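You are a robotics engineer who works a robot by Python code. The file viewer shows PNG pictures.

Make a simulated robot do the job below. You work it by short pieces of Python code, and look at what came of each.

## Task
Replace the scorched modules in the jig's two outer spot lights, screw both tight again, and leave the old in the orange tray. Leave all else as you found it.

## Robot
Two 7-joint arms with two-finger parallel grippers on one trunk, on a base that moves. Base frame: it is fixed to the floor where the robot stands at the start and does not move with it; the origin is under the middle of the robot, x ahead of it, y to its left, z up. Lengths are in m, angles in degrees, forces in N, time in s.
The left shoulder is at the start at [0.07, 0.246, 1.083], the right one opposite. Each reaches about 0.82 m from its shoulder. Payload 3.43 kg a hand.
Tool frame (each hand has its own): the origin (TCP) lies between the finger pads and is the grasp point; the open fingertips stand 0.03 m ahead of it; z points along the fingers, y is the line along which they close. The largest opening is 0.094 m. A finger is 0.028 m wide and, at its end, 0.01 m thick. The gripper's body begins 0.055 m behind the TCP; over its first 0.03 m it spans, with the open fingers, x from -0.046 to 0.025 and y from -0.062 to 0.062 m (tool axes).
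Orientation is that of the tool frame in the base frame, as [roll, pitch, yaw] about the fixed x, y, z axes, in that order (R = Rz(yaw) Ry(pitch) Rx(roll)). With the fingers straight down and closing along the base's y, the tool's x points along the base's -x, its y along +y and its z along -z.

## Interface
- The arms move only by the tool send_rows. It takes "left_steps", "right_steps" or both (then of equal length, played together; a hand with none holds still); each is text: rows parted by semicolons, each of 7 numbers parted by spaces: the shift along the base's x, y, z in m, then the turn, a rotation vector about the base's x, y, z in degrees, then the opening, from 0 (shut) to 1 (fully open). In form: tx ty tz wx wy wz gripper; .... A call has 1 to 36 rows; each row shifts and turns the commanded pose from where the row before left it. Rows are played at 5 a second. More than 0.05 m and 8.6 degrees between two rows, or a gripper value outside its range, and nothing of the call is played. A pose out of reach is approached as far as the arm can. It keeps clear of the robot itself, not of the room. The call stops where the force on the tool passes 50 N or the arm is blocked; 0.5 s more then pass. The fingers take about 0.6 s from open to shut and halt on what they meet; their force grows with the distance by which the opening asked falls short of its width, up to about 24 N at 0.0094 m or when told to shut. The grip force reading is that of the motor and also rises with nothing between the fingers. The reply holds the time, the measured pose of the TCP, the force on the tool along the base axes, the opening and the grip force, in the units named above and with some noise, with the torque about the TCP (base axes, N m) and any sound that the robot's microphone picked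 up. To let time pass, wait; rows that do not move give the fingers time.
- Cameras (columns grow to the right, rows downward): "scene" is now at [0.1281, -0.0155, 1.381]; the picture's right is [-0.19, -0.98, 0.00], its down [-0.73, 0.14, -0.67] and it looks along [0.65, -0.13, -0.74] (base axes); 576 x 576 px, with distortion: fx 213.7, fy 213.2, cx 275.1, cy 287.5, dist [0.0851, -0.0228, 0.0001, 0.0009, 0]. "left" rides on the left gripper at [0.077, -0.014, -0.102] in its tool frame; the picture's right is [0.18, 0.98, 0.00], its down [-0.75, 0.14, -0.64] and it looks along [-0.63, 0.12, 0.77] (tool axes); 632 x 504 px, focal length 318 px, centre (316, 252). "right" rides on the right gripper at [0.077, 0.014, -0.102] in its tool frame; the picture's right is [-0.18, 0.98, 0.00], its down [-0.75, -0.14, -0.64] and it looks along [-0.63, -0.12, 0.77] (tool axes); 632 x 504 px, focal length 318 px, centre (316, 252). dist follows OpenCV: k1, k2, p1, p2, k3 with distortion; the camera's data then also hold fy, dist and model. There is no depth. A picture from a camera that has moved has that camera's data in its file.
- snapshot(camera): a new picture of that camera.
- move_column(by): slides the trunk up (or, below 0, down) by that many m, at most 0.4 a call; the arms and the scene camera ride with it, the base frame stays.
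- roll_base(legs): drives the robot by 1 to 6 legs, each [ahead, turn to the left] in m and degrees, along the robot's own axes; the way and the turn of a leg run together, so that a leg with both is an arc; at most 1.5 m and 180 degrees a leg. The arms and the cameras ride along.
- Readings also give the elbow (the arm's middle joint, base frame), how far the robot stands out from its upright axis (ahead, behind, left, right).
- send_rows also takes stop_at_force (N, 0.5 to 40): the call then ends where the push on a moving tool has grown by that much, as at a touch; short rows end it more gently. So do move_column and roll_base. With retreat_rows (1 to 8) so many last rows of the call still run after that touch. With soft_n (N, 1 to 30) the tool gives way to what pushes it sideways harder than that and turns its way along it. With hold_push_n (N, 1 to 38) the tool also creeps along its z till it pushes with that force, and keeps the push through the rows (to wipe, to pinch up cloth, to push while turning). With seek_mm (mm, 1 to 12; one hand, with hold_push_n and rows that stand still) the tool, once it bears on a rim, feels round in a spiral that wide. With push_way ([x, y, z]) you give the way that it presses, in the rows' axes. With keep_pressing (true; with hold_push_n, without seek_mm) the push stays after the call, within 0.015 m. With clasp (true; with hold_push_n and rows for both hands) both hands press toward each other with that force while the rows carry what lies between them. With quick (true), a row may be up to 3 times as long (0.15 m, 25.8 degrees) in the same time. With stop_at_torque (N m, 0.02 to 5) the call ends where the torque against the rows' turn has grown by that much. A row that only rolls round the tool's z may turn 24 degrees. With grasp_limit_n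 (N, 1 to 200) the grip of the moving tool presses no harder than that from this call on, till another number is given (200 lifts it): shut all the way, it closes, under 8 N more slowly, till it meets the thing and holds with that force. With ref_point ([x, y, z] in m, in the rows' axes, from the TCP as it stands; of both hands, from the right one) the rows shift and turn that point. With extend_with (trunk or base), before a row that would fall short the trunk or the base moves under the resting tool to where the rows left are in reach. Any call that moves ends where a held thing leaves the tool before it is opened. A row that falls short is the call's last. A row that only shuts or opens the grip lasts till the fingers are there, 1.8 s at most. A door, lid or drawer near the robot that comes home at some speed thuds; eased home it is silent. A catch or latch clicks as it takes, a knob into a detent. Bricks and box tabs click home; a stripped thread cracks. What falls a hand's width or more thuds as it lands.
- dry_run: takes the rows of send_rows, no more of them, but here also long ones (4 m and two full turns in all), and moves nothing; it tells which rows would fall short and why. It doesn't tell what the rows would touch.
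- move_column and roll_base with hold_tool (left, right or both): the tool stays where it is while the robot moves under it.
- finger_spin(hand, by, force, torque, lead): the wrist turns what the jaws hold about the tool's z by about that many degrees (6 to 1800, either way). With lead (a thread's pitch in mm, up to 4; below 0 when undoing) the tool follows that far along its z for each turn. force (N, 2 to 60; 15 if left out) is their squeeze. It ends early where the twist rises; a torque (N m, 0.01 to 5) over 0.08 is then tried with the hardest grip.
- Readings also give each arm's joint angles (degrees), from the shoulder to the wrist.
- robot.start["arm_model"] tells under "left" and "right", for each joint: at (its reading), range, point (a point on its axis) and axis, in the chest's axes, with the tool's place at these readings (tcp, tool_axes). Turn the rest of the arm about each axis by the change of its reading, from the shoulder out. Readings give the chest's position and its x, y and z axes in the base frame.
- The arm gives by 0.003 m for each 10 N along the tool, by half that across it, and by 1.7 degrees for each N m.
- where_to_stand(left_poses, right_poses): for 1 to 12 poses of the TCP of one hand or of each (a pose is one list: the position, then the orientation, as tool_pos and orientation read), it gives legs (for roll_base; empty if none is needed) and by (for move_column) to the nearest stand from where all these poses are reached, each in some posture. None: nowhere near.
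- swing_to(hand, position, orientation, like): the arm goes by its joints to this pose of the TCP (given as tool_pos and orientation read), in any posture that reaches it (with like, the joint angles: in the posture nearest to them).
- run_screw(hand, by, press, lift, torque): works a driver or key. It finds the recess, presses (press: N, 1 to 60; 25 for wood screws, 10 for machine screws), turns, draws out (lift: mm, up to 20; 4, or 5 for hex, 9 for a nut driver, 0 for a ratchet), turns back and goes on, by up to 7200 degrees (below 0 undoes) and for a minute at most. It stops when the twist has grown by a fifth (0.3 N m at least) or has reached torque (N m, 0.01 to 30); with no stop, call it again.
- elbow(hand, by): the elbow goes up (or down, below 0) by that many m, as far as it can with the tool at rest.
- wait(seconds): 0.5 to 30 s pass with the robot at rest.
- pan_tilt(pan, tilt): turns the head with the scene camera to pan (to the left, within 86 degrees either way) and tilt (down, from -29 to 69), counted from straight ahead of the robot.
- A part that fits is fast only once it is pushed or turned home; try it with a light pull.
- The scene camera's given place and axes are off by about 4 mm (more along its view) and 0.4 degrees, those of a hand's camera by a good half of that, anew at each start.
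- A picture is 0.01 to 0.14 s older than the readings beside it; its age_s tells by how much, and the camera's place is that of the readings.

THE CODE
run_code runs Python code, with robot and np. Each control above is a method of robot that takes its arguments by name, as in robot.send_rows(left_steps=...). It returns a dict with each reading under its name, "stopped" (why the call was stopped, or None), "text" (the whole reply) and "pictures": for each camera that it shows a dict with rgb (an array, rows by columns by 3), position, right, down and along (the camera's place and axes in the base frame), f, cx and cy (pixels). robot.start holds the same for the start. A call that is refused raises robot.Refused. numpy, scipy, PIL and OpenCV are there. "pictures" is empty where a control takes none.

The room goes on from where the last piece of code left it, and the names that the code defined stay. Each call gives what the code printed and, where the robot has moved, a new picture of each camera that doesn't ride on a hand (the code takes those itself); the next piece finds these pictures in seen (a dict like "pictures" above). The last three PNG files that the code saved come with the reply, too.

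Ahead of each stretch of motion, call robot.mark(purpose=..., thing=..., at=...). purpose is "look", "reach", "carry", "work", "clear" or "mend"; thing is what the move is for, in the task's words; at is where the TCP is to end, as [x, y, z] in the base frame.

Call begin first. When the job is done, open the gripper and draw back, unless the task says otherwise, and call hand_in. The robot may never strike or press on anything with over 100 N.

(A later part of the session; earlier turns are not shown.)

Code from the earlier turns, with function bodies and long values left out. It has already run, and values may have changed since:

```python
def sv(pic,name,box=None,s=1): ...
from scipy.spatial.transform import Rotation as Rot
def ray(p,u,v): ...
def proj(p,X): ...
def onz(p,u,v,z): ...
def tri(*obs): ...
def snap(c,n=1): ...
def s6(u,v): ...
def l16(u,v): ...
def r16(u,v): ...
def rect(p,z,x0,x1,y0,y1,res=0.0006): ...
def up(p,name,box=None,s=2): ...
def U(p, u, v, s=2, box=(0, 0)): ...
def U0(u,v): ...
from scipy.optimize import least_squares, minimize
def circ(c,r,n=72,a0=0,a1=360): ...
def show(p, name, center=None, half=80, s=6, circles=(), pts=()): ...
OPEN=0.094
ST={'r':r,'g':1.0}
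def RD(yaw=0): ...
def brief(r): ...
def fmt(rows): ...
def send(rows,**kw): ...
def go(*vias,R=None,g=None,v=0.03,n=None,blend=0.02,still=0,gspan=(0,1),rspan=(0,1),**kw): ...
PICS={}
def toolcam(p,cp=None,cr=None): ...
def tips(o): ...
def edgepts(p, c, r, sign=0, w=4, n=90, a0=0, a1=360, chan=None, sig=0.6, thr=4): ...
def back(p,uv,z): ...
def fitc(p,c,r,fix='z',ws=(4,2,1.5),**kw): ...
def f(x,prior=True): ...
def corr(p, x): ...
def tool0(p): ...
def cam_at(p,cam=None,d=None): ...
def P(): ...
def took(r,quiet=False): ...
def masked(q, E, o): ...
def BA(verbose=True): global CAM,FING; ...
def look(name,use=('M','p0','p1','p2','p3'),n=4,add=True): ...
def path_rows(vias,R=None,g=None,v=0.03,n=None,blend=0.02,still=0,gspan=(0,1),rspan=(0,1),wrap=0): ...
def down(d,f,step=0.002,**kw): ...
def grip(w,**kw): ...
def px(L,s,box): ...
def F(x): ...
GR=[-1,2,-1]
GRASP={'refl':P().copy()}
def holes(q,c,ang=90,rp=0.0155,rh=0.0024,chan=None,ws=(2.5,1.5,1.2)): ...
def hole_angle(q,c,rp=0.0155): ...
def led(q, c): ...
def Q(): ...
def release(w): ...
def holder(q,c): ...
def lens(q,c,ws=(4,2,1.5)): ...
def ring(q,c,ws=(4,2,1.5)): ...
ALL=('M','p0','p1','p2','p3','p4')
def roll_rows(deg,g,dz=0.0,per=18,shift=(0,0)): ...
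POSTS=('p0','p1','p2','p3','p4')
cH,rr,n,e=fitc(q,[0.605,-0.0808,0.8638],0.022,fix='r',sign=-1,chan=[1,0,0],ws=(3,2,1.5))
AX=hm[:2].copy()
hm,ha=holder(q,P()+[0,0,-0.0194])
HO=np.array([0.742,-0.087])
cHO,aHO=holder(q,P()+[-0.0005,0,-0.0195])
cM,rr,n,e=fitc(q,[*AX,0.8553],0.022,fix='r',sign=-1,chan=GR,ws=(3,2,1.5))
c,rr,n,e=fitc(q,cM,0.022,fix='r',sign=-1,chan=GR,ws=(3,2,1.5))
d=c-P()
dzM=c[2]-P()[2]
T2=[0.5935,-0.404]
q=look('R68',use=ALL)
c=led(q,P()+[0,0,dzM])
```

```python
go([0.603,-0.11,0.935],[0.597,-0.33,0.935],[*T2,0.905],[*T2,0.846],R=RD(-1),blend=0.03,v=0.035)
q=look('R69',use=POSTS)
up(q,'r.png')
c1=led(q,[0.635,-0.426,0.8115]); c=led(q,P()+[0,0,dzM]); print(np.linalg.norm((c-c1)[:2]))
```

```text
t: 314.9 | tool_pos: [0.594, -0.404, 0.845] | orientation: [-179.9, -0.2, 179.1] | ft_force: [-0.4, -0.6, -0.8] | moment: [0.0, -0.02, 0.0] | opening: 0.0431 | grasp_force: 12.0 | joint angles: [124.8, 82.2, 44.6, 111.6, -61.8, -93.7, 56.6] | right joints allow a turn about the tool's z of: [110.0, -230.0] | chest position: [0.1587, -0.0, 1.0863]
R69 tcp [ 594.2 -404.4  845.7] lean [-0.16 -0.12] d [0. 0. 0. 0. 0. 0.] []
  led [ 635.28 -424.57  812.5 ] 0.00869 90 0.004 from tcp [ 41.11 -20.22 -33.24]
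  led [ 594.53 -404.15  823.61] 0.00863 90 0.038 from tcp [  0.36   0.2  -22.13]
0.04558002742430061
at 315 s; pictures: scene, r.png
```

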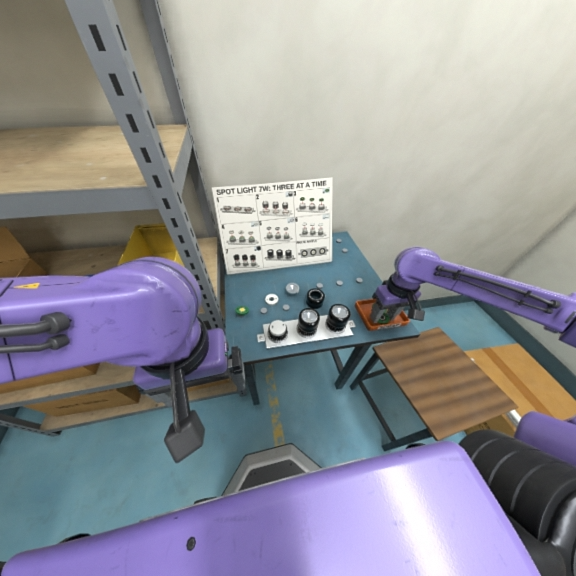

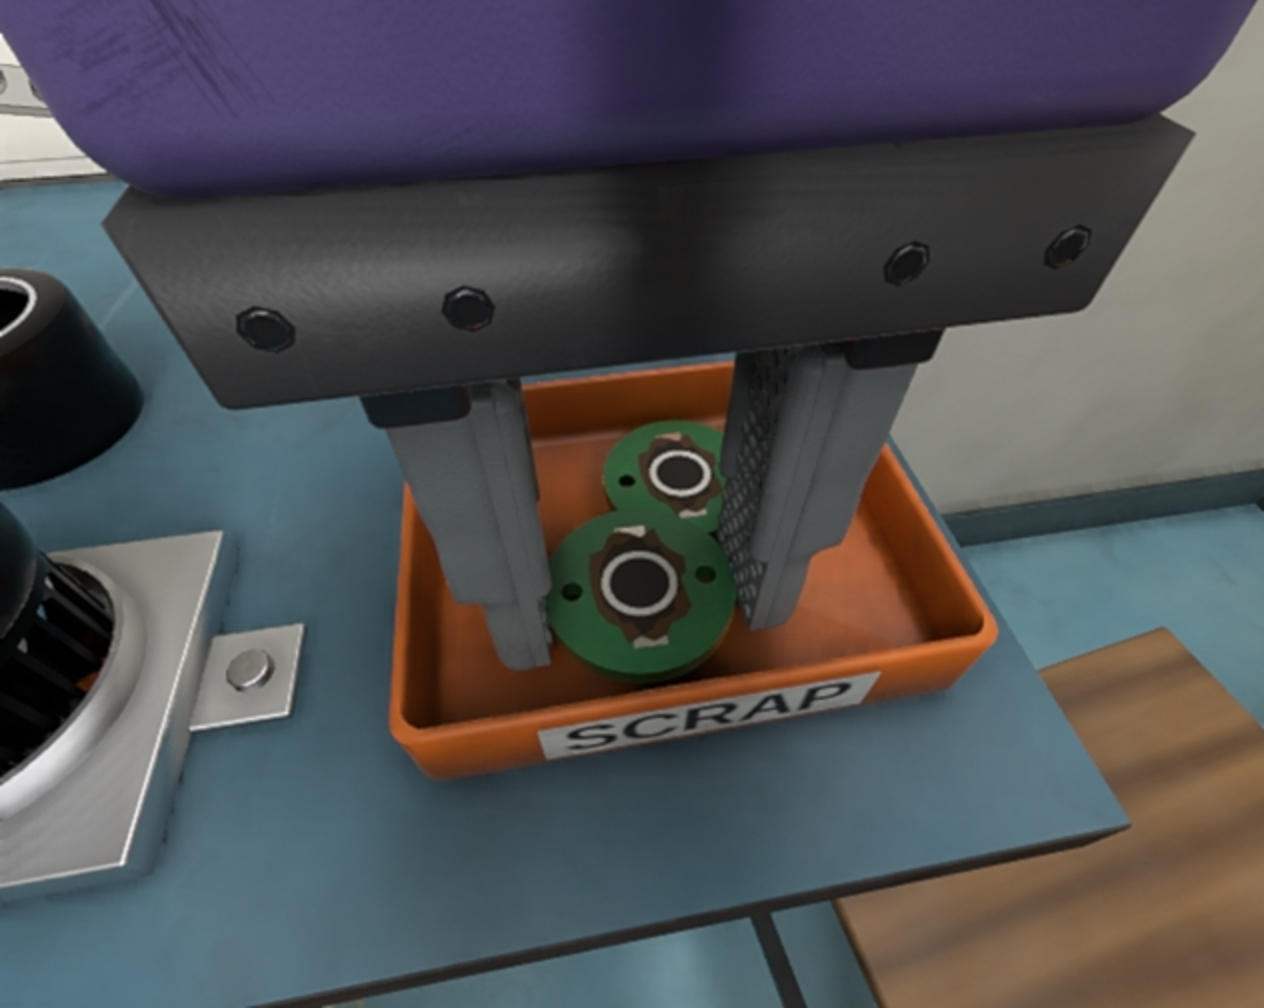

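```python
send([[-0.0005,0.0005,-0.002,0,0,0,0]]*2+[[0,0,-0.0017,0,0,0,0]]*8,stop_at_force=2)
assert ST['r']['stopped'] and P()[2]<0.837
robot.mark(purpose='clear',thing='scorched module in the orange tray',at=[*T2,0.89])
release(0.051)
q=look('R70',use=POSTS)
Q26=cam_at(PICS['R26']);Q64=cam_at(PICS['R64'])
print('led',tri(U(Q26,183,494),U(Q64,83,794)))
print('hole near',tri(U(Q26,212,521),U(Q64,168,814)),'hole far',tri(U(Q26,156,471),U(Q64,4,775)))
print('pads',tri(U(Q26,231,480),U(Q64,153,729)),tri(U(Q26,130,512),U(Q64,5,875)))
print(show(Q26,'a.png',[0.716,0.014,0.812],60,9))
```

```text
t: 317.0 | tool_pos: [0.5924, -0.404, 0.8351] | orientation: [-180.0, -0.1, 179.1] | ft_force: [0.0, 1.0, -0.1] | moment: [0.03, -0.02, -0.01] | opening: 0.0431 | grasp_force: 11.8 | joint angles: [123.8, 81.9, 43.7, 111.7, -63.3, -91.4, 56.0] | right joints allow a turn about the tool's z of: [220.0, -230.0] | chest position: [0.1585, 0.0001, 1.0863] | stopped in row 8 (right hand): the force on the tool changed by as much as was asked; the commanded pose now lies on the row's line, as far along as the tool got
t: 317.8 | tool_pos: [0.5925, -0.4042, 0.8347] | orientation: [-180.0, -0.1, 179.1] | ft_force: [-1.0, 0.4, 0.2] | mean force: [0.01, -0.08, -0.03] | moment: [0.02, 0.02, 0.0] | opening: 0.0507 | grasp_force: 0.0 | joint angles: [123.7, 81.9, 43.7, 111.6, -63.3, -91.3, 55.9] | right joints allow a turn about the tool's z of: [220.0, -230.0] | chest position: [0.1586, -0.0, 1.0863]
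R70 tcp [ 592.6 -403.7  833.9] lean [-0.16  0.01] d [0. 0. 0. 0. 0. 0.] []
led (array([0.7134, 0.0163, 0.8138]), [0.0002, 0.0002])
hole near (array([0.7074, 0.0016, 0.8131]), [0.0, 0.0]) hole far (array([0.7192, 0.0311, 0.8138]), [0.0001, 0.0001])
pads (array([0.7254, 0.0111, 0.809 ]), [0.0, 0.0]) (array([0.7003, 0.0193, 0.8199]), [0.0001, 0.0001])
(38, 186)
at 318 s; pictures: scene, a.png
```

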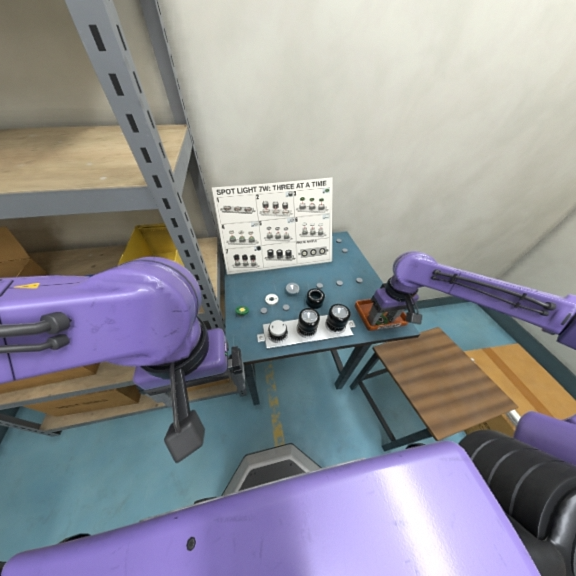

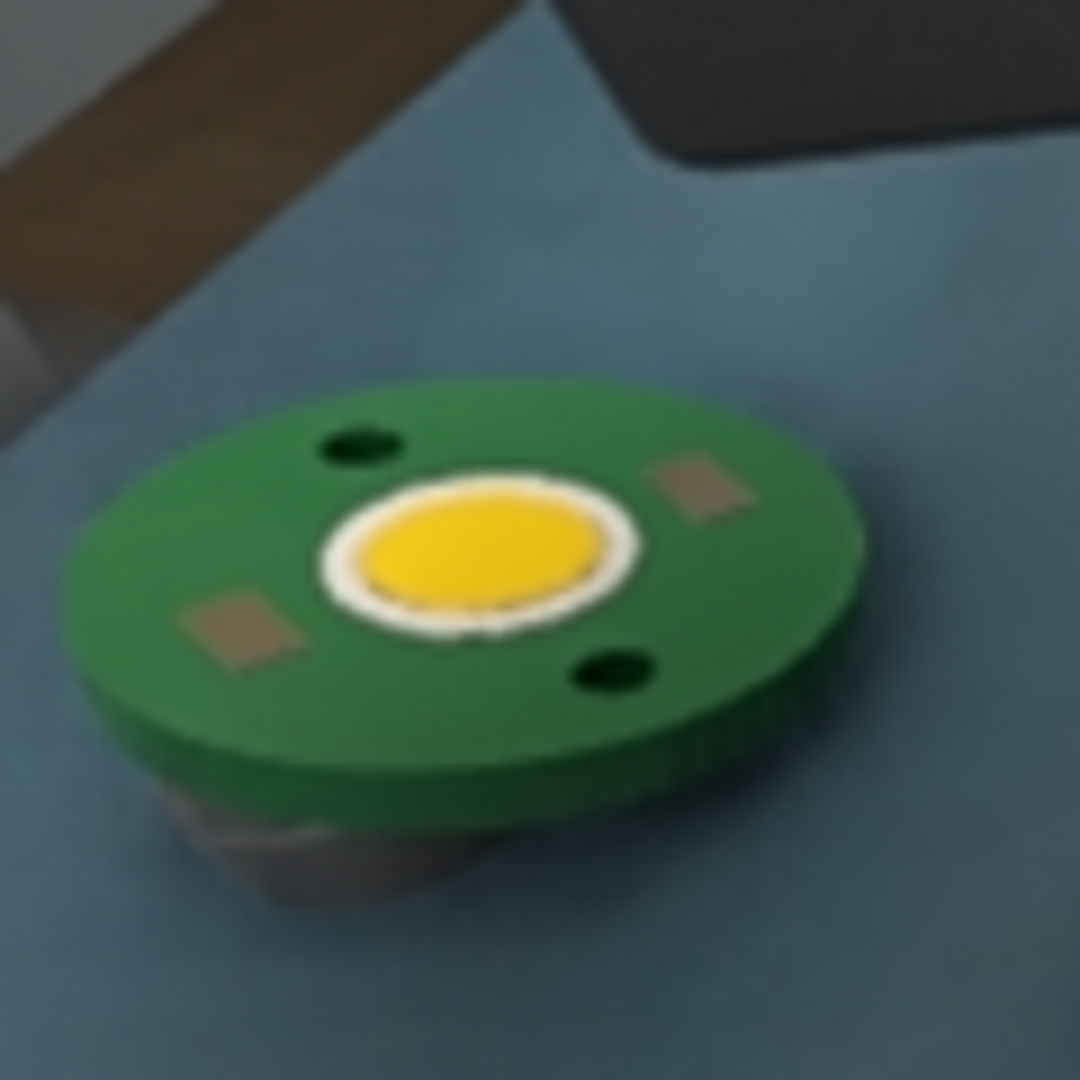

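```python
def inframe(q,t,Rm):
    z=dict(q); z['position']=Rm.T@(q['position']-t)
    for k in ('right','down','along'): z[k]=Rm.T@q[k]
    return z
MC=[([0,0,0],0.022,dict(sign=-1,chan=[-0.3,1.3,-1.0],n=72,thr=3)),([0,0,0.0006],0.00862,dict(sign=-1,chan=[1,0,0],n=48,thr=15)),
    ([0,0.0155,0],0.00235,dict(sign=1,chan=[0,1,0],n=20,thr=10,sig=0.4)),([0,-0.0155,0],0.00235,dict(sign=1,chan=[0,1,0],n=20,thr=10,sig=0.4))]
def fitmod(qs,t,Rm,ws=(4,2.5,1.5,1.2),mask=True):
    t=np.array(t,float); D=np.zeros((len(qs),3))
    for w in ws:
        Es=[]
        for j,q in enumerate(qs):
            z=inframe(q,t+D[j]/1000,Rm)
            for c,rr,kw in MC:
                E=edgepts(z,np.array(c,float),rr,w=min(w,2.5) if rr<0.005 else w,**kw)
                if mask: E=masked(q,E,q['open'])
                if len(E)>5: Es.append((j,np.array(c,float),rr,E))
        def F(x):
            R2_=Rot.from_rotvec(x[3:6],degrees=True).as_matrix()@Rm; res=[x[6:]/0.3]
            for j,c,rr,E in Es:
                z=inframe(qs[j],t+(x[:3]+x[6+3*j:9+3*j])/1000,R2_)
                X=back(z,E,c[2]); dd=X-c; dd[:,2]=0; Y=c+rr*dd/np.linalg.norm(dd,axis=1)[:,None]
                T=np.stack([-dd[:,1],dd[:,0],0*dd[:,0]],1)*0.01
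                a=proj(z,Y); tt=proj(z,Y+T)-a; tt/=np.linalg.norm(tt,axis=1)[:,None]
                res.append(((E-a)[:,0]*tt[:,1]-(E-a)[:,1]*tt[:,0])/0.3)
            return np.concatenate(res)
        s=least_squares(F,np.r_[np.zeros(6),D.ravel()],loss='cauchy')
        t=t+s.x[:3]/1000; Rm=Rot.from_rotvec(s.x[3:6],degrees=True).as_matrix()@Rm; D=s.x[6:].reshape(-1,3)
    print('  module',(t*1000).round(2),'normal',Rm[:,2].round(4),'tilt',np.degrees(np.arccos(Rm[2,2])).round(2),'holes',Rm[:,1].round(3),np.degrees(np.arctan2(Rm[1,1],Rm[0,1])).round(2),'n',len(s.fun),'med',(np.median(np.abs(s.fun))*0.3).round(2))
    return t,Rm
def cq(n): q=cam_at(PICS[n]); q['open']=PICS[n]['open']; return q
ya=np.array([0.0118,0.0295,0.0007]); ya/=np.linalg.norm(ya); xa=np.array([0.0251,-0.0082,-0.0109]); xa-=ya*(xa@ya); xa/=np.linalg.norm(xa)
Rm0=np.stack([xa,ya,np.cross(xa,ya)],1); t0=np.array([0.7133,0.0163,0.8135])
for ns in (['R26'],['R64'],['R26','R64','R56','R61','R50']): tm,Rm=fitmod([cq(n) for n in ns],t0,Rm0)
z=inframe(cq('R26'),tm,Rm); show(z,'a.png',[0,0,0],60,9,[(c,r_) for c,r_,k in MC]+[([0,0,-0.005],0.022)])
print('lowest point',(tm+(circ([0,0,-0.005],0.022)@Rm.T))[:,2].min())
Q48=cq('R48');Q52=cq('R52');Q61=cq('R61');Q56=cq('R56')
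print('upright side slots',tri(U(Q48,141,472),U(Q26,5,450)),tri(U(Q48,196,535),U(Q26,5,450)),tri(U(Q48,141,472),U(Q52,158,348)),tri(U(Q48,196,535),U(Q52,213,428)),tri(U(Q48,70,392),U(Q52,87,246)))
print('front slots',tri(U(Q48,57,521),U(Q52,69,387)),tri(U(Q48,124,582),U(Q52,137,466)))
print('table left edge',onz(*U(Q48,240,545),0.8015),onz(*U(Q48,150,850),0.8015))
```

```text
module [712.9   15.34 814.23] normal [ 0.3208 -0.1691  0.9319] tilt 21.27 holes [0.369 0.928 0.041] 68.3 n 162 med 0.11
  module [712.97  15.64 814.16] normal [ 0.3168 -0.1642  0.9342] tilt 20.91 holes [0.372 0.927 0.037] 68.13 n 129 med 0.2
  module [712.91  15.56 814.19] normal [ 0.3181 -0.167   0.9332] tilt 21.06 holes [0.369 0.928 0.04 ] 68.3 n 419 med 0.11
lowest point 0.8016219673225773
upright side slots (array([0.7225, 0.0924, 0.824 ]), [0.0149, 0.0149]) (array([0.7137, 0.0842, 0.8135]), [0.0006, 0.0006]) (array([0.7115, 0.0828, 0.8529]), [0.0, 0.0]) (array([0.7111, 0.0823, 0.8156]), [0.0, 0.0]) (array([0.713 , 0.0844, 0.8892]), [0.0, 0.0])
front slots (array([0.6969, 0.1083, 0.8484]), [0.0, 0.0]) (array([0.6969, 0.1084, 0.8097]), [0.0001, 0.0001])
table left edge [0.7147023  0.07240241 0.8015    ] [0.59684367 0.07558933 0.8015    ]
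at 318 s; pictures: a.png
```

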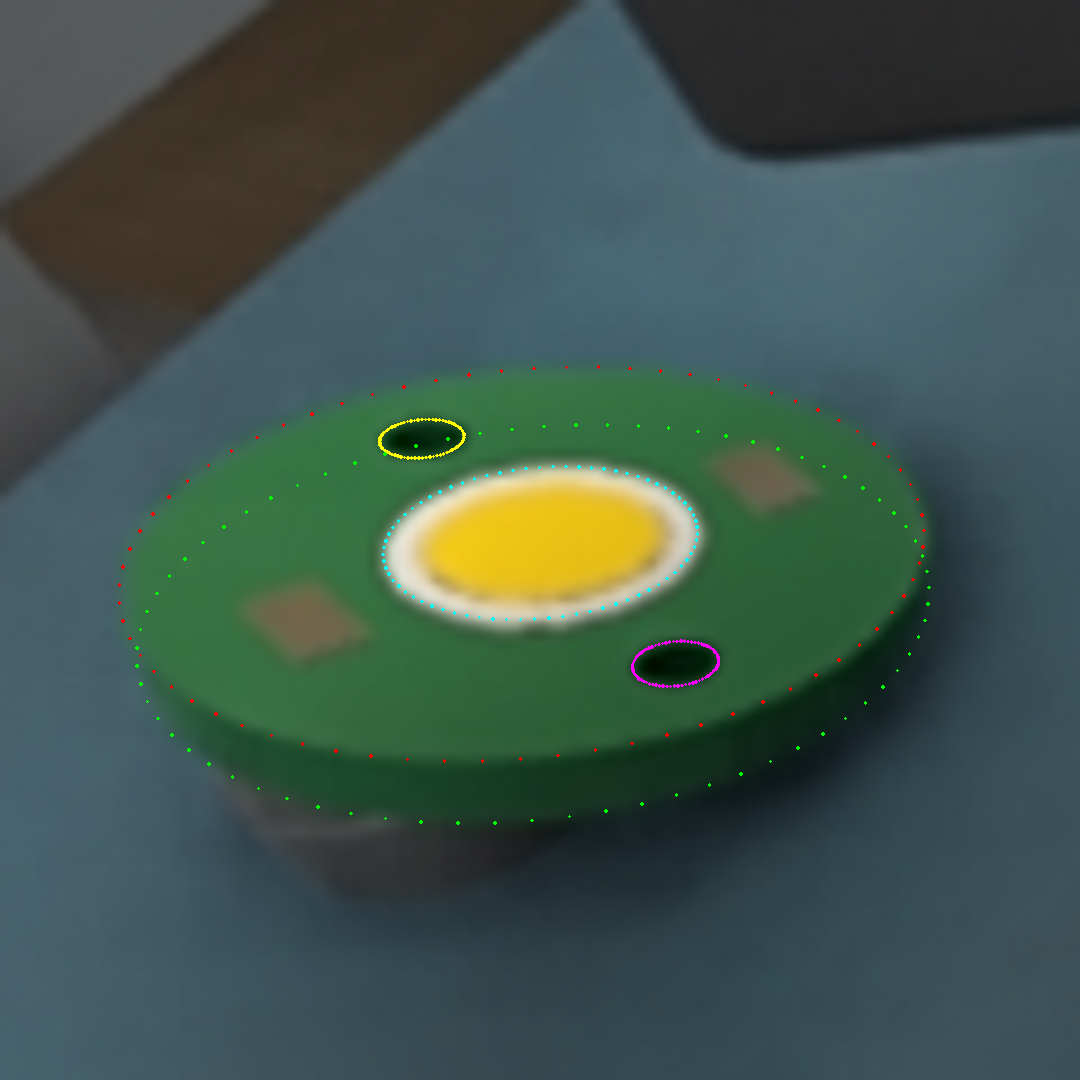

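```python
def grasp_of(tm,Rm): return tm+0.0226*Rm[:,2], Rot.from_matrix(np.stack([-Rm[:,0],Rm[:,1],-Rm[:,2]],1))
tg,Rg=grasp_of(tm,Rm); nrm=Rm[:,2]
rows=path_rows([[*P()[:2],0.92],[0.68,-0.27,0.928],tg+0.085*nrm+[0,-0.01,0],tg+0.025*nrm],R=Rg,g=0.054/OPEN,gspan=(0.3,0.7),blend=0.035,rspan=(0.35,0.88),v=0.035,still=1)
t=robot.dry_run(right_steps=fmt(rows+[list(-0.025*nrm)+[0,0,0,0.5]]))['text']; print(len(rows),t)
assert t.startswith('every row')
robot.mark(purpose='reach',thing='new module',at=[float(x) for x in tg])
send(rows)
q=look('R71',use=POSTS)
tm,Rm=fitmod([q],tm,Rm); print(q['Rt'].T@(tm-q['t'])*1000,(Rot.from_matrix(q['Rt']).inv()*grasp_of(tm,Rm)[1]).as_rotvec(degrees=True))
up(q,'r.png')
```

```text
22 every row is in reach
t: 322.5 | tool_pos: [0.7277, 0.0095, 0.8588] | orientation: [177.7, -21.0, 159.1] | ft_force: [-0.6, 0.0, -0.8] | moment: [0.02, -0.01, 0.01] | opening: 0.0534 | grasp_force: 0.0 | joint angles: [97.3, -3.2, 57.5, 41.3, -8.9, -101.7, 87.5] | right joints allow a turn about the tool's z of: [100.0, -280.0] | chest position: [0.1597, 0.0007, 1.0876]
R71 tcp [727.9   9.7 859.1] lean [-18.33   9.44] d [-1.34  0.12  0.04 -0.01  0.03 -0.08] [('p4', 36, 0.12)]
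  module [713.16  16.55 815.59] normal [ 0.3081 -0.1748  0.9352] tilt 20.75 holes [0.369 0.928 0.052] 68.31 n 147 med 0.1
[-0.46945252 -0.73158813 46.42125658] [-0.77949451 -0.44418993 -0.35601329]
at 322 s; pictures: scene, r.png
```

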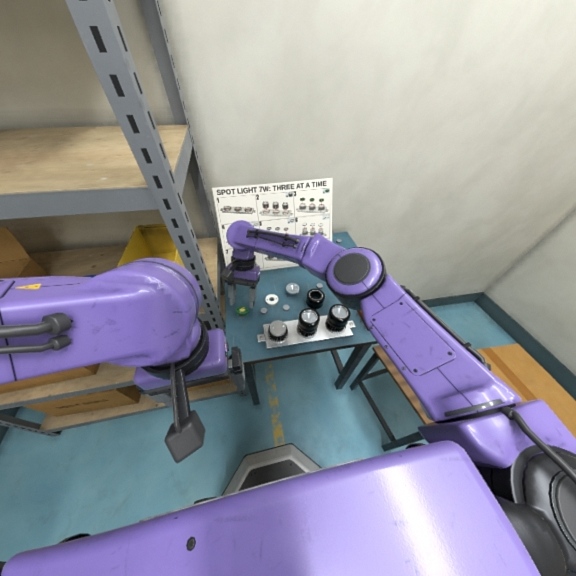

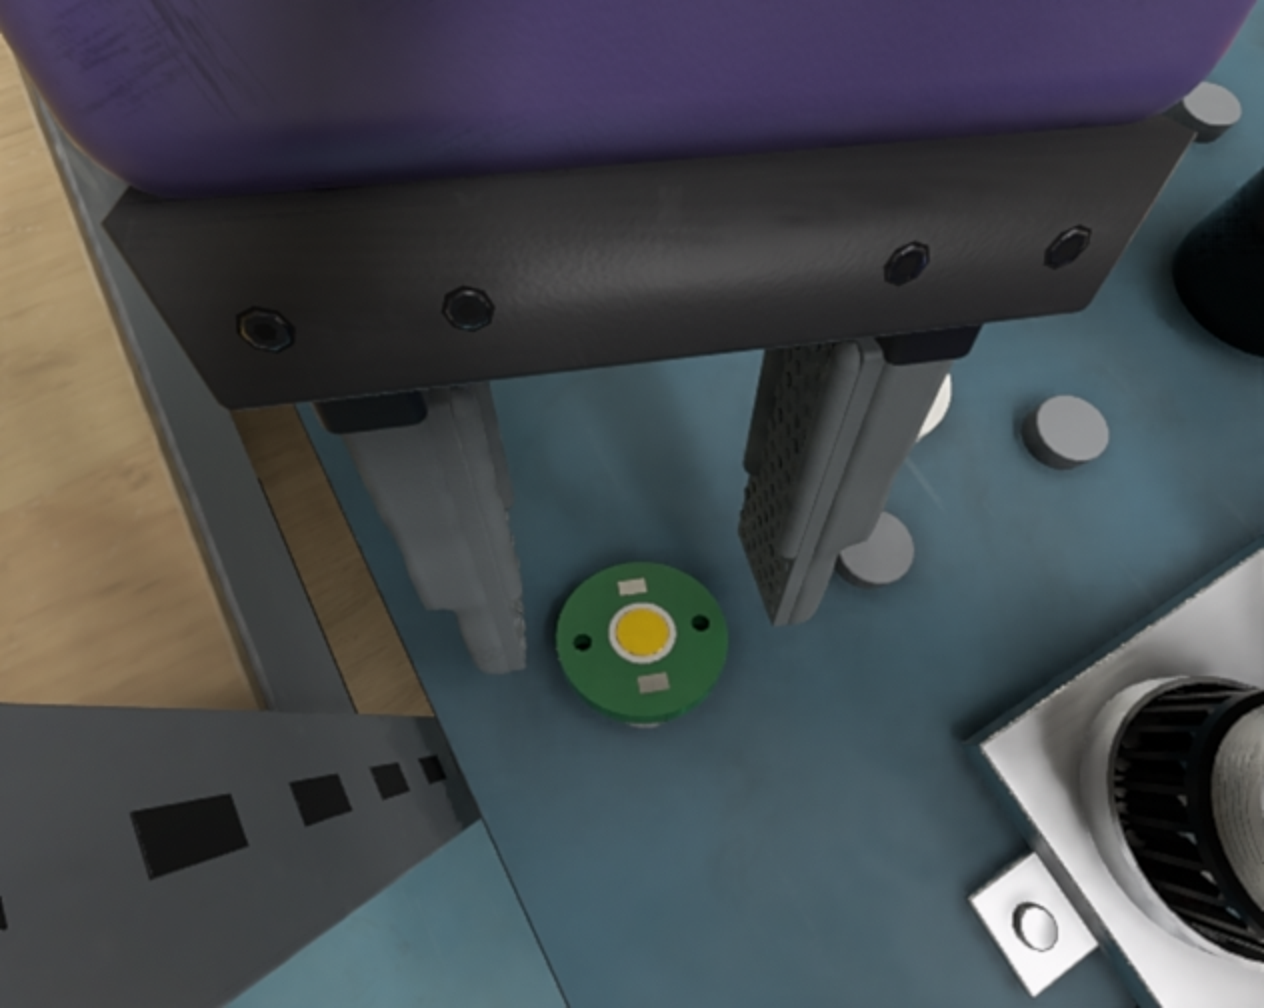

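```python
for n_,c_,a_ in (('R27',[0.7043,-0.1289,0.815],26.4),('R26',[0.7043,-0.1289,0.815],26.4)):
    qq=cq(n_); t_,R_=fitmod([qq],c_,Rot.from_euler('z',a_,degrees=True).as_matrix()); print(n_,qq['Rt'].T@(t_-qq['t'])*1000)
Rmix=Rot.concatenate([Rot.from_matrix(q['Rt']),grasp_of(tm,Rm)[1],Rg]).mean()
tg=tm-Rmix.as_matrix()[:,2]*0.0224
go(tg,R=Rmix,v=0.01)
q=look('R72',use=POSTS)
tm,Rm=fitmod([q],tm,Rm); dT=q['Rt'].T@(tm-q['t']); print(dT*1000,(Rot.from_matrix(q['Rt']).inv()*grasp_of(tm,Rm)[1]).as_rotvec(degrees=True))
show(q,'a.png',tm,90,6)
```

```text
module [ 704.25 -128.89  815.11] normal [ 0.0049 -0.0004  1.    ] tilt 0.28 holes [-0.446  0.895  0.003] 116.48 n 163 med 0.1
R27 [-0.2273617   0.42882045 22.15386578]
  module [ 704.23 -128.85  815.13] normal [-0.0009 -0.0004  1.    ] tilt 0.06 holes [-0.446  0.895 -0.   ] 116.48 n 162 med 0.1
R26 [ 1.5954074  -0.02111595 43.0636329 ]
t: 323.6 | tool_pos: [0.7203, 0.0116, 0.8363] | orientation: [177.1, -21.0, 159.3] | ft_force: [-1.3, 0.2, -0.3] | moment: [0.02, 0.01, -0.01] | opening: 0.0534 | grasp_force: 0.0 | joint angles: [96.2, -2.5, 56.4, 44.2, -10.9, -96.8, 85.7] | right joints allow a turn about the tool's z of: [100.0, -280.0] | chest position: [0.1596, 0.0006, 1.0876]
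R72 tcp [720.   12.3 836.7] lean [-18.21   9.96] d [-0.6   0.63 -0.22  0.03  0.02 -0.07] [('p4', 36, 0.14)]
  module [712.93  16.58 815.93] normal [ 0.3202 -0.1749  0.9311] tilt 21.4 holes [0.369 0.928 0.047] 68.33 n 148 med 0.2
[ 0.13861944  0.34696224 22.30608612] [-0.00963973  0.16114647 -0.05108539]
at 324 s; pictures: scene, a.png
```

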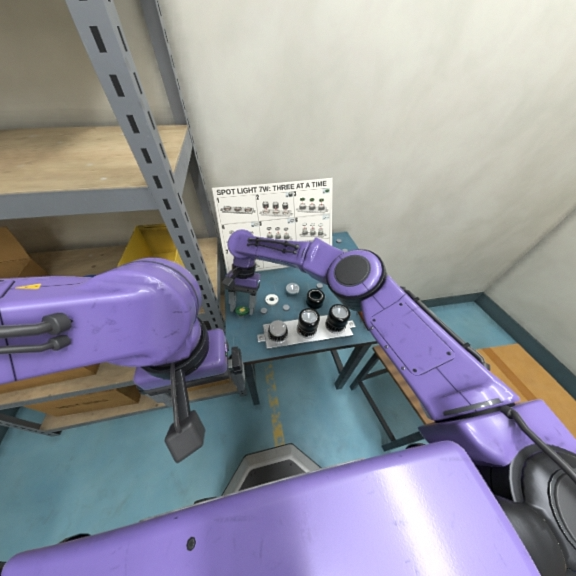

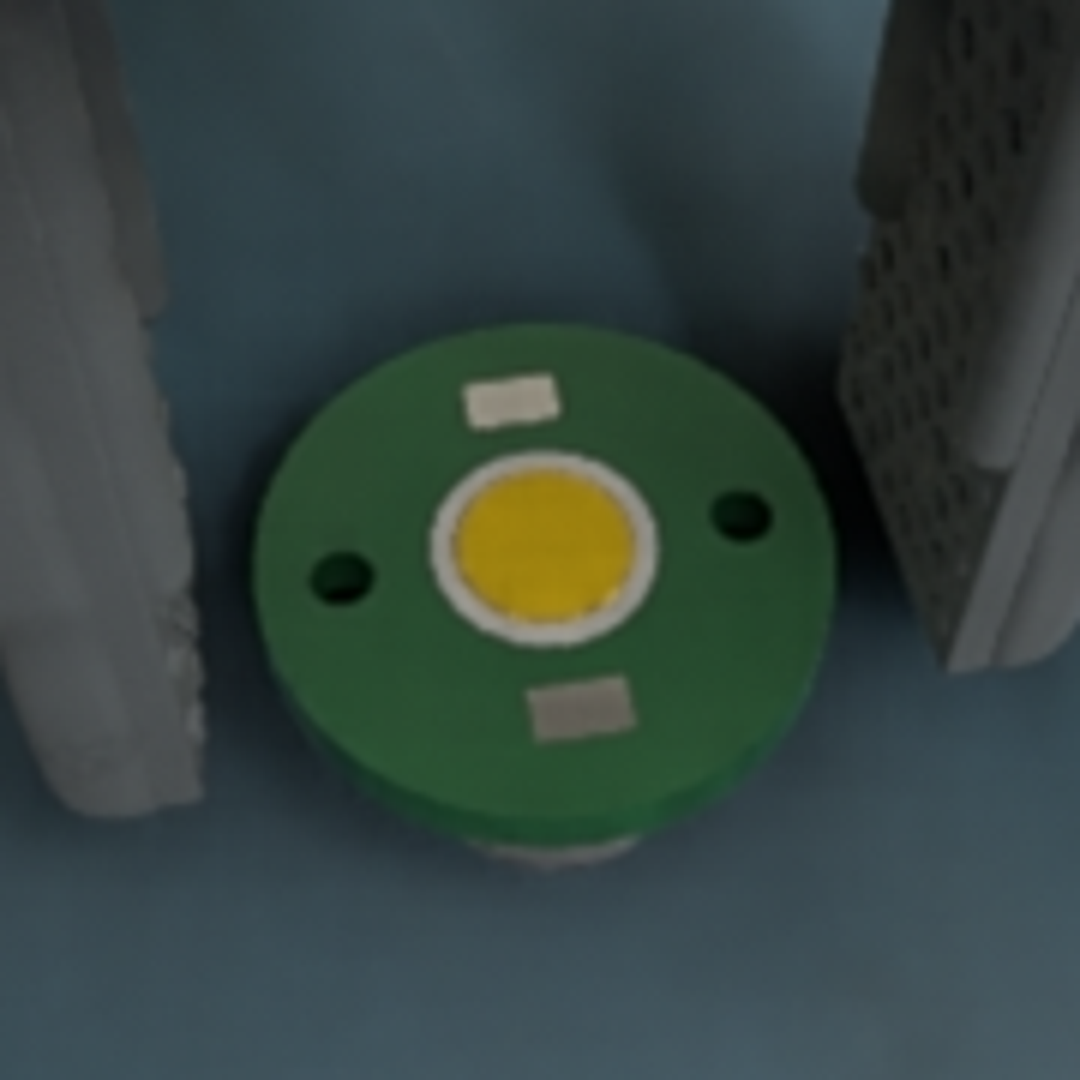

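```python
d=q['Rt']@np.array([0,0.0002,0])
send([[*d,0,0,0,ST['g']],[0,0,0,0,0,0,0]],grasp_limit_n=7)
assert 0.041<ST['r']['right_opening']<0.045
q=look('R73',use=POSTS); tm,Rm=fitmod([q],tm,Rm,mask=False); dT=q['Rt'].T@(tm-q['t']); print(dT*1000)
assert abs(dT[2]-0.0224)<0.0015
robot.mark(purpose='carry',thing='new module to the left outer spot light',at=[float(x) for x in GRASP['moduleL']])
send([[0,0,0,0,0,0,0]]+path_rows([P()+0.055*nrm,[0.695,-0.075,0.908],[0.636,-0.0808,0.905]],R=RD(-1),blend=0.025,rspan=(0.3,0.92),v=0.025,still=1),grasp_limit_n=11)
q=look('R74',use=ALL)
Rm=q['Rt']@np.diag([-1,1,-1]); tm,Rm=fitmod([q],q['t']+q['Rt']@dT,Rm,mask=False); offT=q['Rt'].T@(tm-q['t']); print(offT*1000)
cN,rN,n,e=fitc(q,[*AX,0.8503],0.0233,sign=-1,ws=(2.5,1.5)); print('neck',cN,rN,n,e)
box=show(q,'a.png',[0.616,AX[1],0.865],90,6); print(box)
```

```text
t: 324.6 | tool_pos: [0.7206, 0.0117, 0.836] | orientation: [177.1, -21.0, 159.3] | ft_force: [0.1, -0.1, -0.3] | moment: [0.04, -0.01, -0.04] | opening: 0.0432 | grasp_force: 4.9 | joint angles: [96.1, -2.6, 56.4, 44.0, -10.8, -96.9, 85.7] | right joints allow a turn about the tool's z of: [100.0, -280.0] | chest position: [0.1596, 0.0005, 1.0876]
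R73 tcp [720.2  11.9 836. ] lean [-18.21  10.03] d [-0.75  0.16 -0.53  0.12  0.01 -0.04] [('p0', 16, 0.16), ('p4', 36, 0.19)]
  module [712.93  16.01 815.03] normal [ 0.3067 -0.1717  0.9362] tilt 20.58 holes [0.367 0.929 0.05 ] 68.45 n 140 med 0.2
[ 0.11059784  0.111277   22.5907381 ]
t: 327.7 | tool_pos: [0.6362, -0.0815, 0.9054] | orientation: [-179.9, 0.2, 178.9] | ft_force: [0.5, 0.3, -0.2] | moment: [0.02, 0.01, -0.03] | opening: 0.0429 | grasp_force: 11.9 | joint angles: [123.2, 24.3, 53.7, 102.4, -40.9, -77.4, 85.2] | right joints allow a turn about the tool's z of: [140.0, -310.0] | chest position: [0.1609, 0.0002, 1.0853]
R74 tcp [636.9 -81.3 905.2] lean [0.22 0.  ] d [ 0.24  0.11  0.3   0.1  -0.12 -0.16] [('M', 36, 0.13), ('p2', 36, 0.25), ('p3', 34, 0.28)]
  module [637.17 -81.32 882.15] normal [-0.0082  0.0056  1.    ] tilt 0.57 holes [ 0.025  1.    -0.005] 88.58 n 140 med 0.11
[-0.14815945  0.01917591 23.06635552]
neck [ 0.60474 -0.08105  0.8503 ] 0.02313 72 0.052
(237, 261)
at 328 s; pictures: scene, a.png
```

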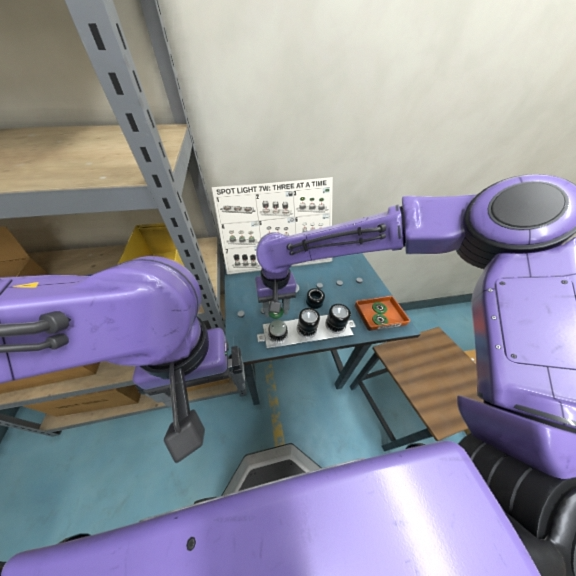

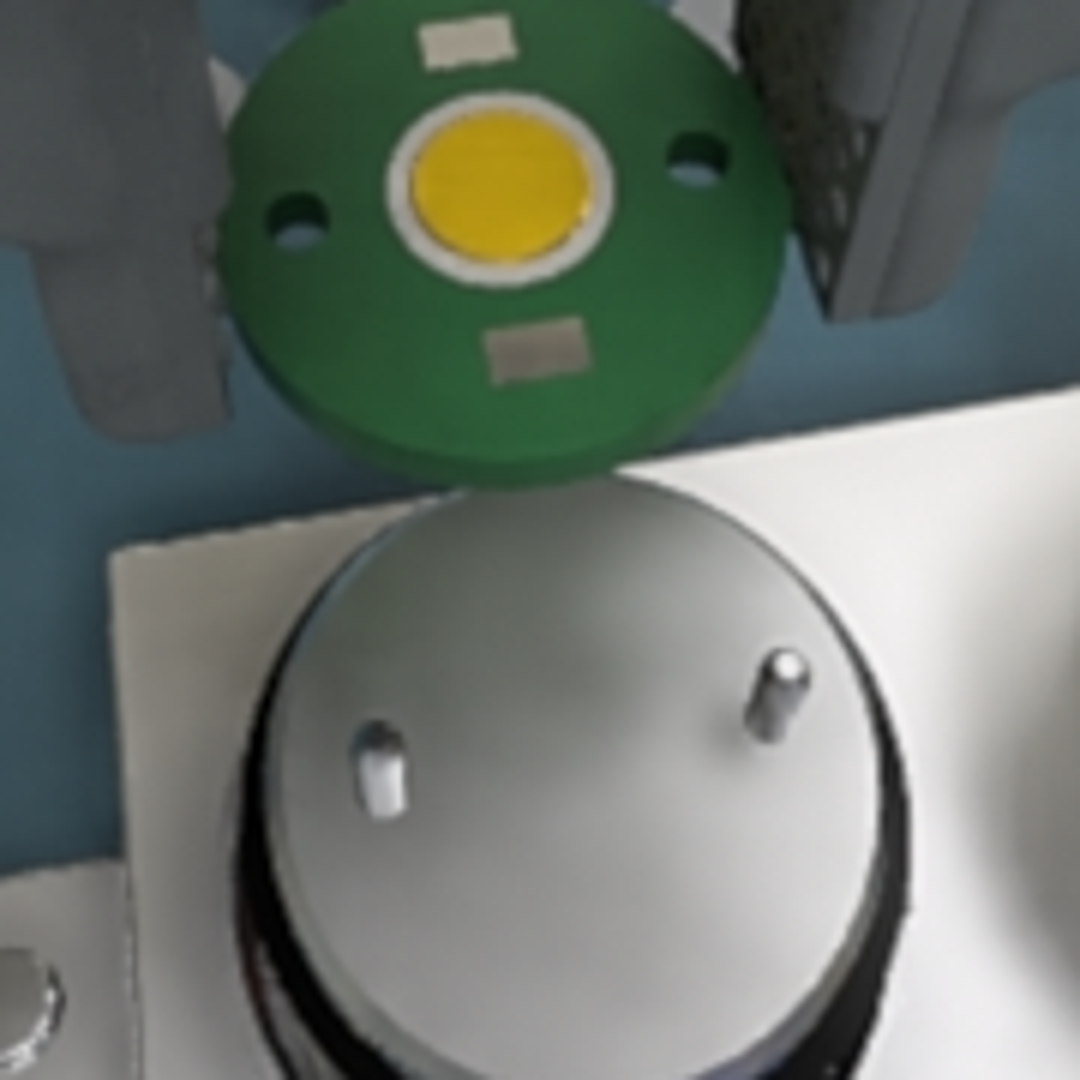

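```python
a_,b_=onz(*U(q,377,738,6,box),0.8625),onz(*U(q,789,663,6,box),0.8625); pinA=np.degrees(np.arctan2(*(a_-b_)[[1,0]])); print((a_+b_)/2,np.linalg.norm(a_-b_),pinA)
AX=((a_+b_)/2)[:2]*0.5+cN[:2]*0.5
yaw=Rot.from_matrix(q['Rt']@RD(0).as_matrix().T).as_euler('xyz',degrees=True)[2]; ha=np.degrees(np.arctan2(Rm[1,1],Rm[0,1]))
assert abs(pinA-ha)<1.5
offT=np.array([-0.0001,0.0001,0.0229])
Rt=RD(yaw+(pinA+88.85)/2-ha); tgt=AX-(Rt.as_matrix()@offT)[:2]
go([*tgt,0.902],[*tgt,0.8935],R=Rt,v=0.012,blend=0.008,still=1)
q=look('R75',use=ALL)
tm,Rm=fitmod([q],q['t']+q['Rt']@offT,q['Rt']@np.diag([-1,1,-1]),mask=False,ws=(2,1.5,1.2))
e=AX-(q['t']+q['Rt']@offT)[:2]; print('err',e*1000,(AX-tm[:2])*1000)
assert np.linalg.norm(e)<0.0016
send([[e[0]*0.8,e[1]*0.8,-0.001,0,0,0,0]]+[[0,0,-0.0016,0,0,0,0]]*12,stop_at_force=2.5)
q=look('R76',use=ALL)
c=led(q,q['t']+q['Rt']@offT)
print(show(q,'a.png',[*AX,0.855],75,8,[([*AX,0.8552],0.022)]))
```

```text
[ 0.6049336  -0.08105444  0.8625    ] 0.03094520538849668 88.43458908802668
t: 329.1 | tool_pos: [0.6046, -0.0809, 0.8923] | orientation: [-179.9, 0.2, 178.9] | ft_force: [-0.6, -0.9, -0.5] | moment: [0.02, 0.03, 0.04] | opening: 0.0429 | grasp_force: 11.2 | joint angles: [124.2, 25.8, 52.9, 109.6, -44.6, -74.0, 89.4] | right joints allow a turn about the tool's z of: [140.0, -310.0] | chest position: [0.1591, -0.0002, 1.0874]
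R75 tcp [605.  -80.8 892.8] lean [ 0.15 -0.07] d [-0.09 -0.38 -0.02  0.01  0.01 -0.06] [('M', 36, 0.14), ('p4', 22, 0.18)]
  module [605.3  -80.85 869.52] normal [-0.0071  0.0043  1.    ] tilt 0.48 holes [ 0.024  1.    -0.004] 88.64 n 143 med 0.1
err [-0.30312898 -0.32343722] [-0.46556096 -0.20668912]
t: 332.1 | tool_pos: [0.6034, -0.0809, 0.8774] | orientation: [-179.9, 0.2, 178.9] | ft_force: [-0.7, 0.3, 0.6] | moment: [0.02, -0.01, -0.01] | opening: 0.0429 | grasp_force: 11.8 | joint angles: [123.0, 25.1, 51.7, 109.7, -46.8, -71.7, 89.4] | right joints allow a turn about the tool's z of: [140.0, -310.0] | chest position: [0.1588, -0.0003, 1.0874] | stopped in row 12 (right hand): the force on the tool changed by as much as was asked; the commanded pose now lies on the row's line, as far along as the tool got
R76 tcp [603.8 -80.6 877.7] lean [ 0.18 -0.06] d [-0.16  0.61 -0.18  0.01 -0.01 -0.07] [('M', 36, 0.16), ('p4', 23, 0.13)]
  led [603.73 -80.35 855.83] 0.00861 90 0.044 from tcp [ -0.11   0.21 -21.9 ]
(245, 215)
at 332 s; pictures: scene, a.png
```

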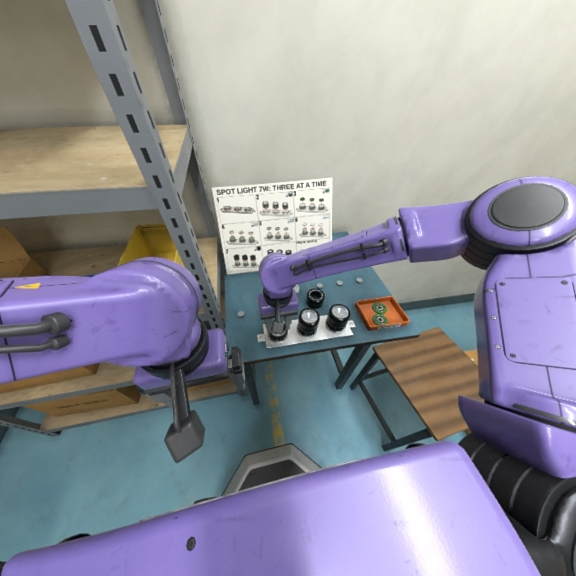

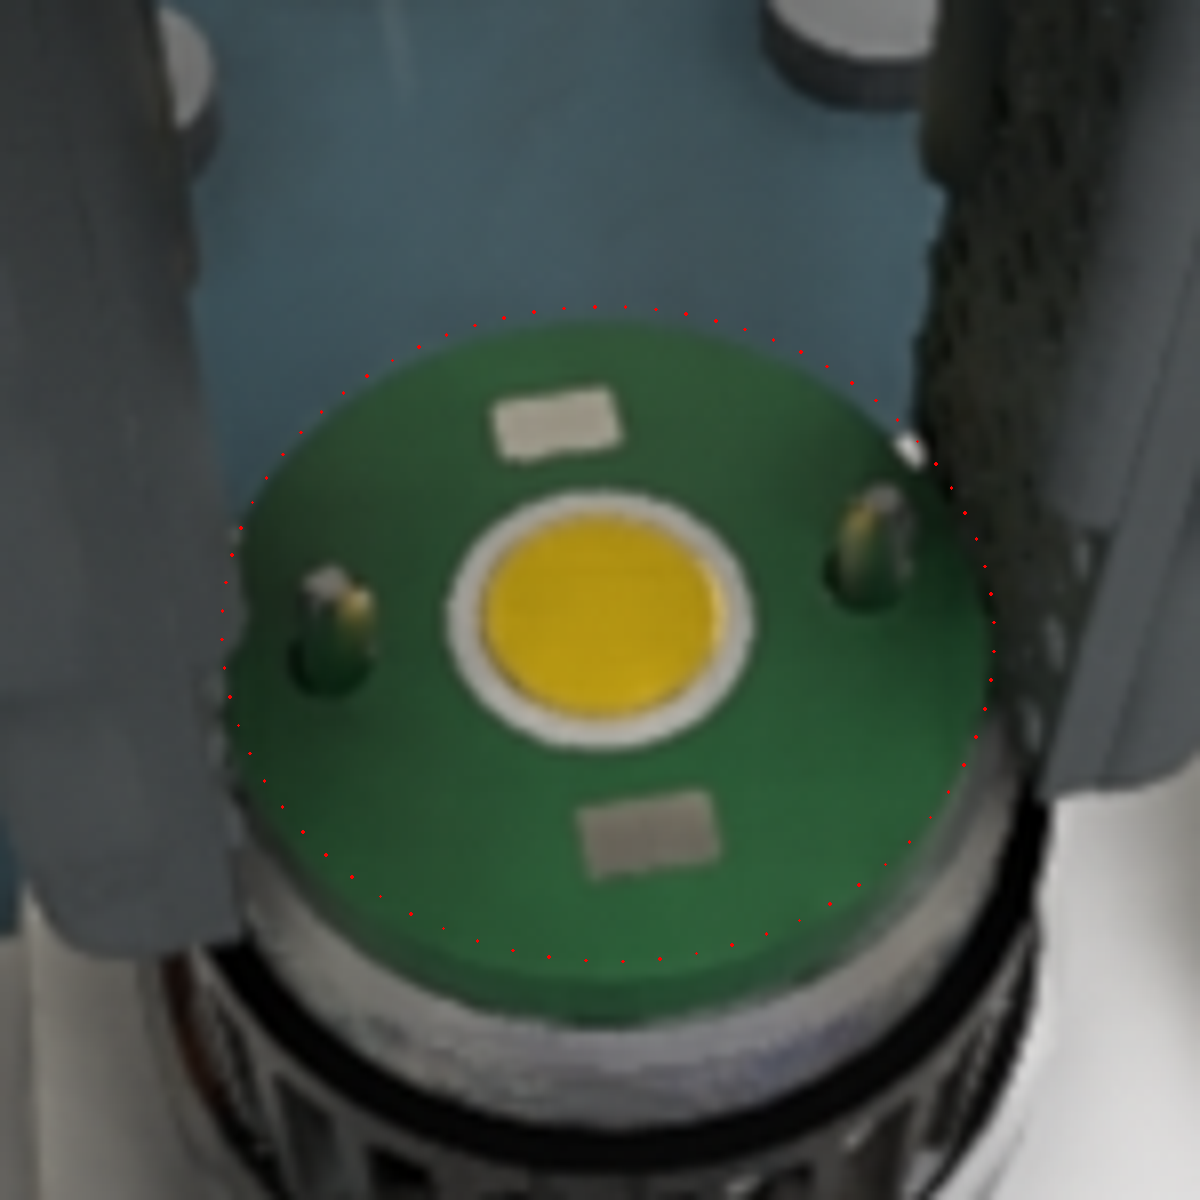

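```python
robot.mark(purpose='clear',thing='new module in the left outer spot light',at=[*AX,0.91])
release(0.053)
robot.mark(purpose='reach',thing='holder of the left outer spot light',at=[cHO[0],cHO[1],0.83])
go([*P()[:2],0.91],[0.665,-0.083,0.91],[cHO[0],cHO[1],0.88],[cHO[0],cHO[1],0.845],R=RD(-1.5),blend=0.022,still=1)
q=look('R77',use=POSTS)
hm,ha=holder(q,cHO)
c,rr,n,e=fitc(q,hm,0.022,fix='r',sign=-1,chan=[1,0,0],ws=(3,2,1.5)); print(c,n,e)
go([c[0],c[1],c[2]+0.0197],v=0.008)
q=look('R78',use=POSTS)
c,rr,n,e=fitc(q,c,0.022,fix='r',sign=-1,chan=[1,0,0],ws=(3,2,1.5)); d=c-P(); print(c,n,e,d*1000)
assert abs(d[0])<0.0018 and abs(d[1])<0.0015 and abs(d[2]+0.0197)<0.0015
send([[d[0]*0.6,d[1]*0.7,0,0,0,0,ST['g']],[0,0,0,0,0,0,0]],grasp_limit_n=7)
assert 0.041<ST['r']['right_opening']<0.045
dzH=d[2]
robot.mark(purpose='carry',thing='holder back onto the pins of the left outer spot light',at=[*AX,0.883])
send([[0,0,0,0,0,0,0]]+path_rows([[*P()[:2],0.88],[0.68,AX[1],0.908],[0.635,AX[1],0.905]],R=RD(-1.3),blend=0.025,still=1),grasp_limit_n=11)
q=look('R79',use=ALL)
hm,ha=holder(q,P()+[0,0,dzH]); offT=q['Rt'].T@(hm-q['t']); print(offT)
cM=led(q,[*AX,0.8553])
box=show(q,'a.png',[0.616,AX[1],0.865],90,6); print(box)
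```

```text
t: 332.6 | tool_pos: [0.6035, -0.0808, 0.8773] | orientation: [-179.9, 0.2, 178.9] | ft_force: [0.3, 0.1, -1.0] | mean force: [-0.27, -0.04, 0.1] | moment: [-0.02, -0.04, -0.01] | opening: 0.0529 | grasp_force: 0.1 | joint angles: [123.0, 25.1, 51.7, 109.7, -46.8, -71.7, 89.4] | right joints allow a turn about the tool's z of: [140.0, -310.0] | chest position: [0.1589, -0.0003, 1.0874]
t: 335.0 | tool_pos: [0.7416, -0.0881, 0.8458] | orientation: [-179.9, 0.1, 178.9] | ft_force: [-0.2, 0.0, -0.6] | moment: [-0.01, -0.02, -0.02] | opening: 0.0529 | grasp_force: 0.0 | joint angles: [107.2, 15.0, 53.8, 72.7, -40.5, -78.7, 70.1] | right joints allow a turn about the tool's z of: [140.0, -260.0] | chest position: [0.1588, -0.0001, 1.0873]
R77 tcp [742.  -88.4 844.3] lean [ 0.16 -0.07] d [-0.34 -0.42 -1.36 -0.07 -0.06 -0.1 ] [('p0', 36, 0.24), ('p1', 36, 0.19), ('p4', 36, 0.25)]
  bore [741.81 -87.86 809.63] 0.00919 90 0.002 from tcp [ -0.23   0.58 -34.66]
  hole [ 0.74224 -0.0724   0.80963] 0.00236 40 0.003
  hole [ 0.74132 -0.10331  0.80963] 0.00235 40 0.01
  mid [741.78 -87.86 809.63] span 30.92 angle 88.3
[ 0.7415  -0.08784  0.81013] 90 0.046
t: 336.0 | tool_pos: [0.7421, -0.0896, 0.8307] | orientation: [-179.9, 0.2, 178.9] | ft_force: [0.2, -0.3, -0.4] | moment: [0.01, 0.03, 0.0] | opening: 0.0529 | grasp_force: 0.1 | joint angles: [106.0, 14.5, 53.0, 72.4, -41.5, -76.9, 69.5] | right joints allow a turn about the tool's z of: [140.0, -260.0] | chest position: [0.1589, -0.0002, 1.0873]
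R78 tcp [741.5 -89.  829.6] lean [ 0.24 -0.08] d [-0.21 -0.02 -1.49 -0.04 -0.09 -0.14] [('p0', 36, 0.26), ('p1', 26, 0.21), ('p4', 36, 0.25)]
[ 0.7415  -0.08783  0.81006] 90 0.045 [  0.00702254   1.19000528 -19.51533956]
t: 337.0 | tool_pos: [0.7425, -0.0865, 0.8313] | orientation: [-179.9, 0.2, 178.9] | ft_force: [-1.2, -0.6, 1.3] | moment: [0.01, -0.04, 0.0] | opening: 0.0432 | grasp_force: 4.2 | joint angles: [106.0, 14.3, 53.0, 72.2, -41.4, -76.9, 69.6] | right joints allow a turn about the tool's z of: [140.0, -260.0] | chest position: [0.1589, -0.0003, 1.0874]
t: 339.1 | tool_pos: [0.6344, -0.083, 0.9037] | orientation: [-180.0, -0.1, 178.5] | ft_force: [-0.2, -0.1, -0.2] | moment: [-0.03, -0.02, 0.0] | opening: 0.0425 | grasp_force: 11.3 | joint angles: [123.7, 24.1, 52.9, 102.8, -40.6, -76.6, 85.3] | right joints allow a turn about the tool's z of: [140.0, -310.0] | chest position: [0.1587, -0.0003, 1.087]
R79 tcp [634.5 -82.1 904.2] lean [ 0.06 -0.09] d [-0.19 -0.14 -0.06 -0.05 -0.12 -0.21] [('M', 36, 0.13), ('p2', 36, 0.24), ('p3', 36, 0.29)]
  bore [634.16 -81.84 884.68] 0.0092 90 0.046 from tcp [ -0.29   0.3  -19.52]
  hole [ 0.63484 -0.06646  0.88468] 0.0024 40 0.044
  hole [ 0.63352 -0.09724  0.88468] 0.00241 40 0.022
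  mid [634.18 -81.85 884.68] span 30.81 angle 87.54
[0.00030391 0.00031331 0.01951814]
  led [604.01 -80.17 856.3 ] 0.00862 90 0.039 from tcp [-30.44   1.97 -47.9 ]
(235, 255)
at 339 s; pictures: scene, a.png
```

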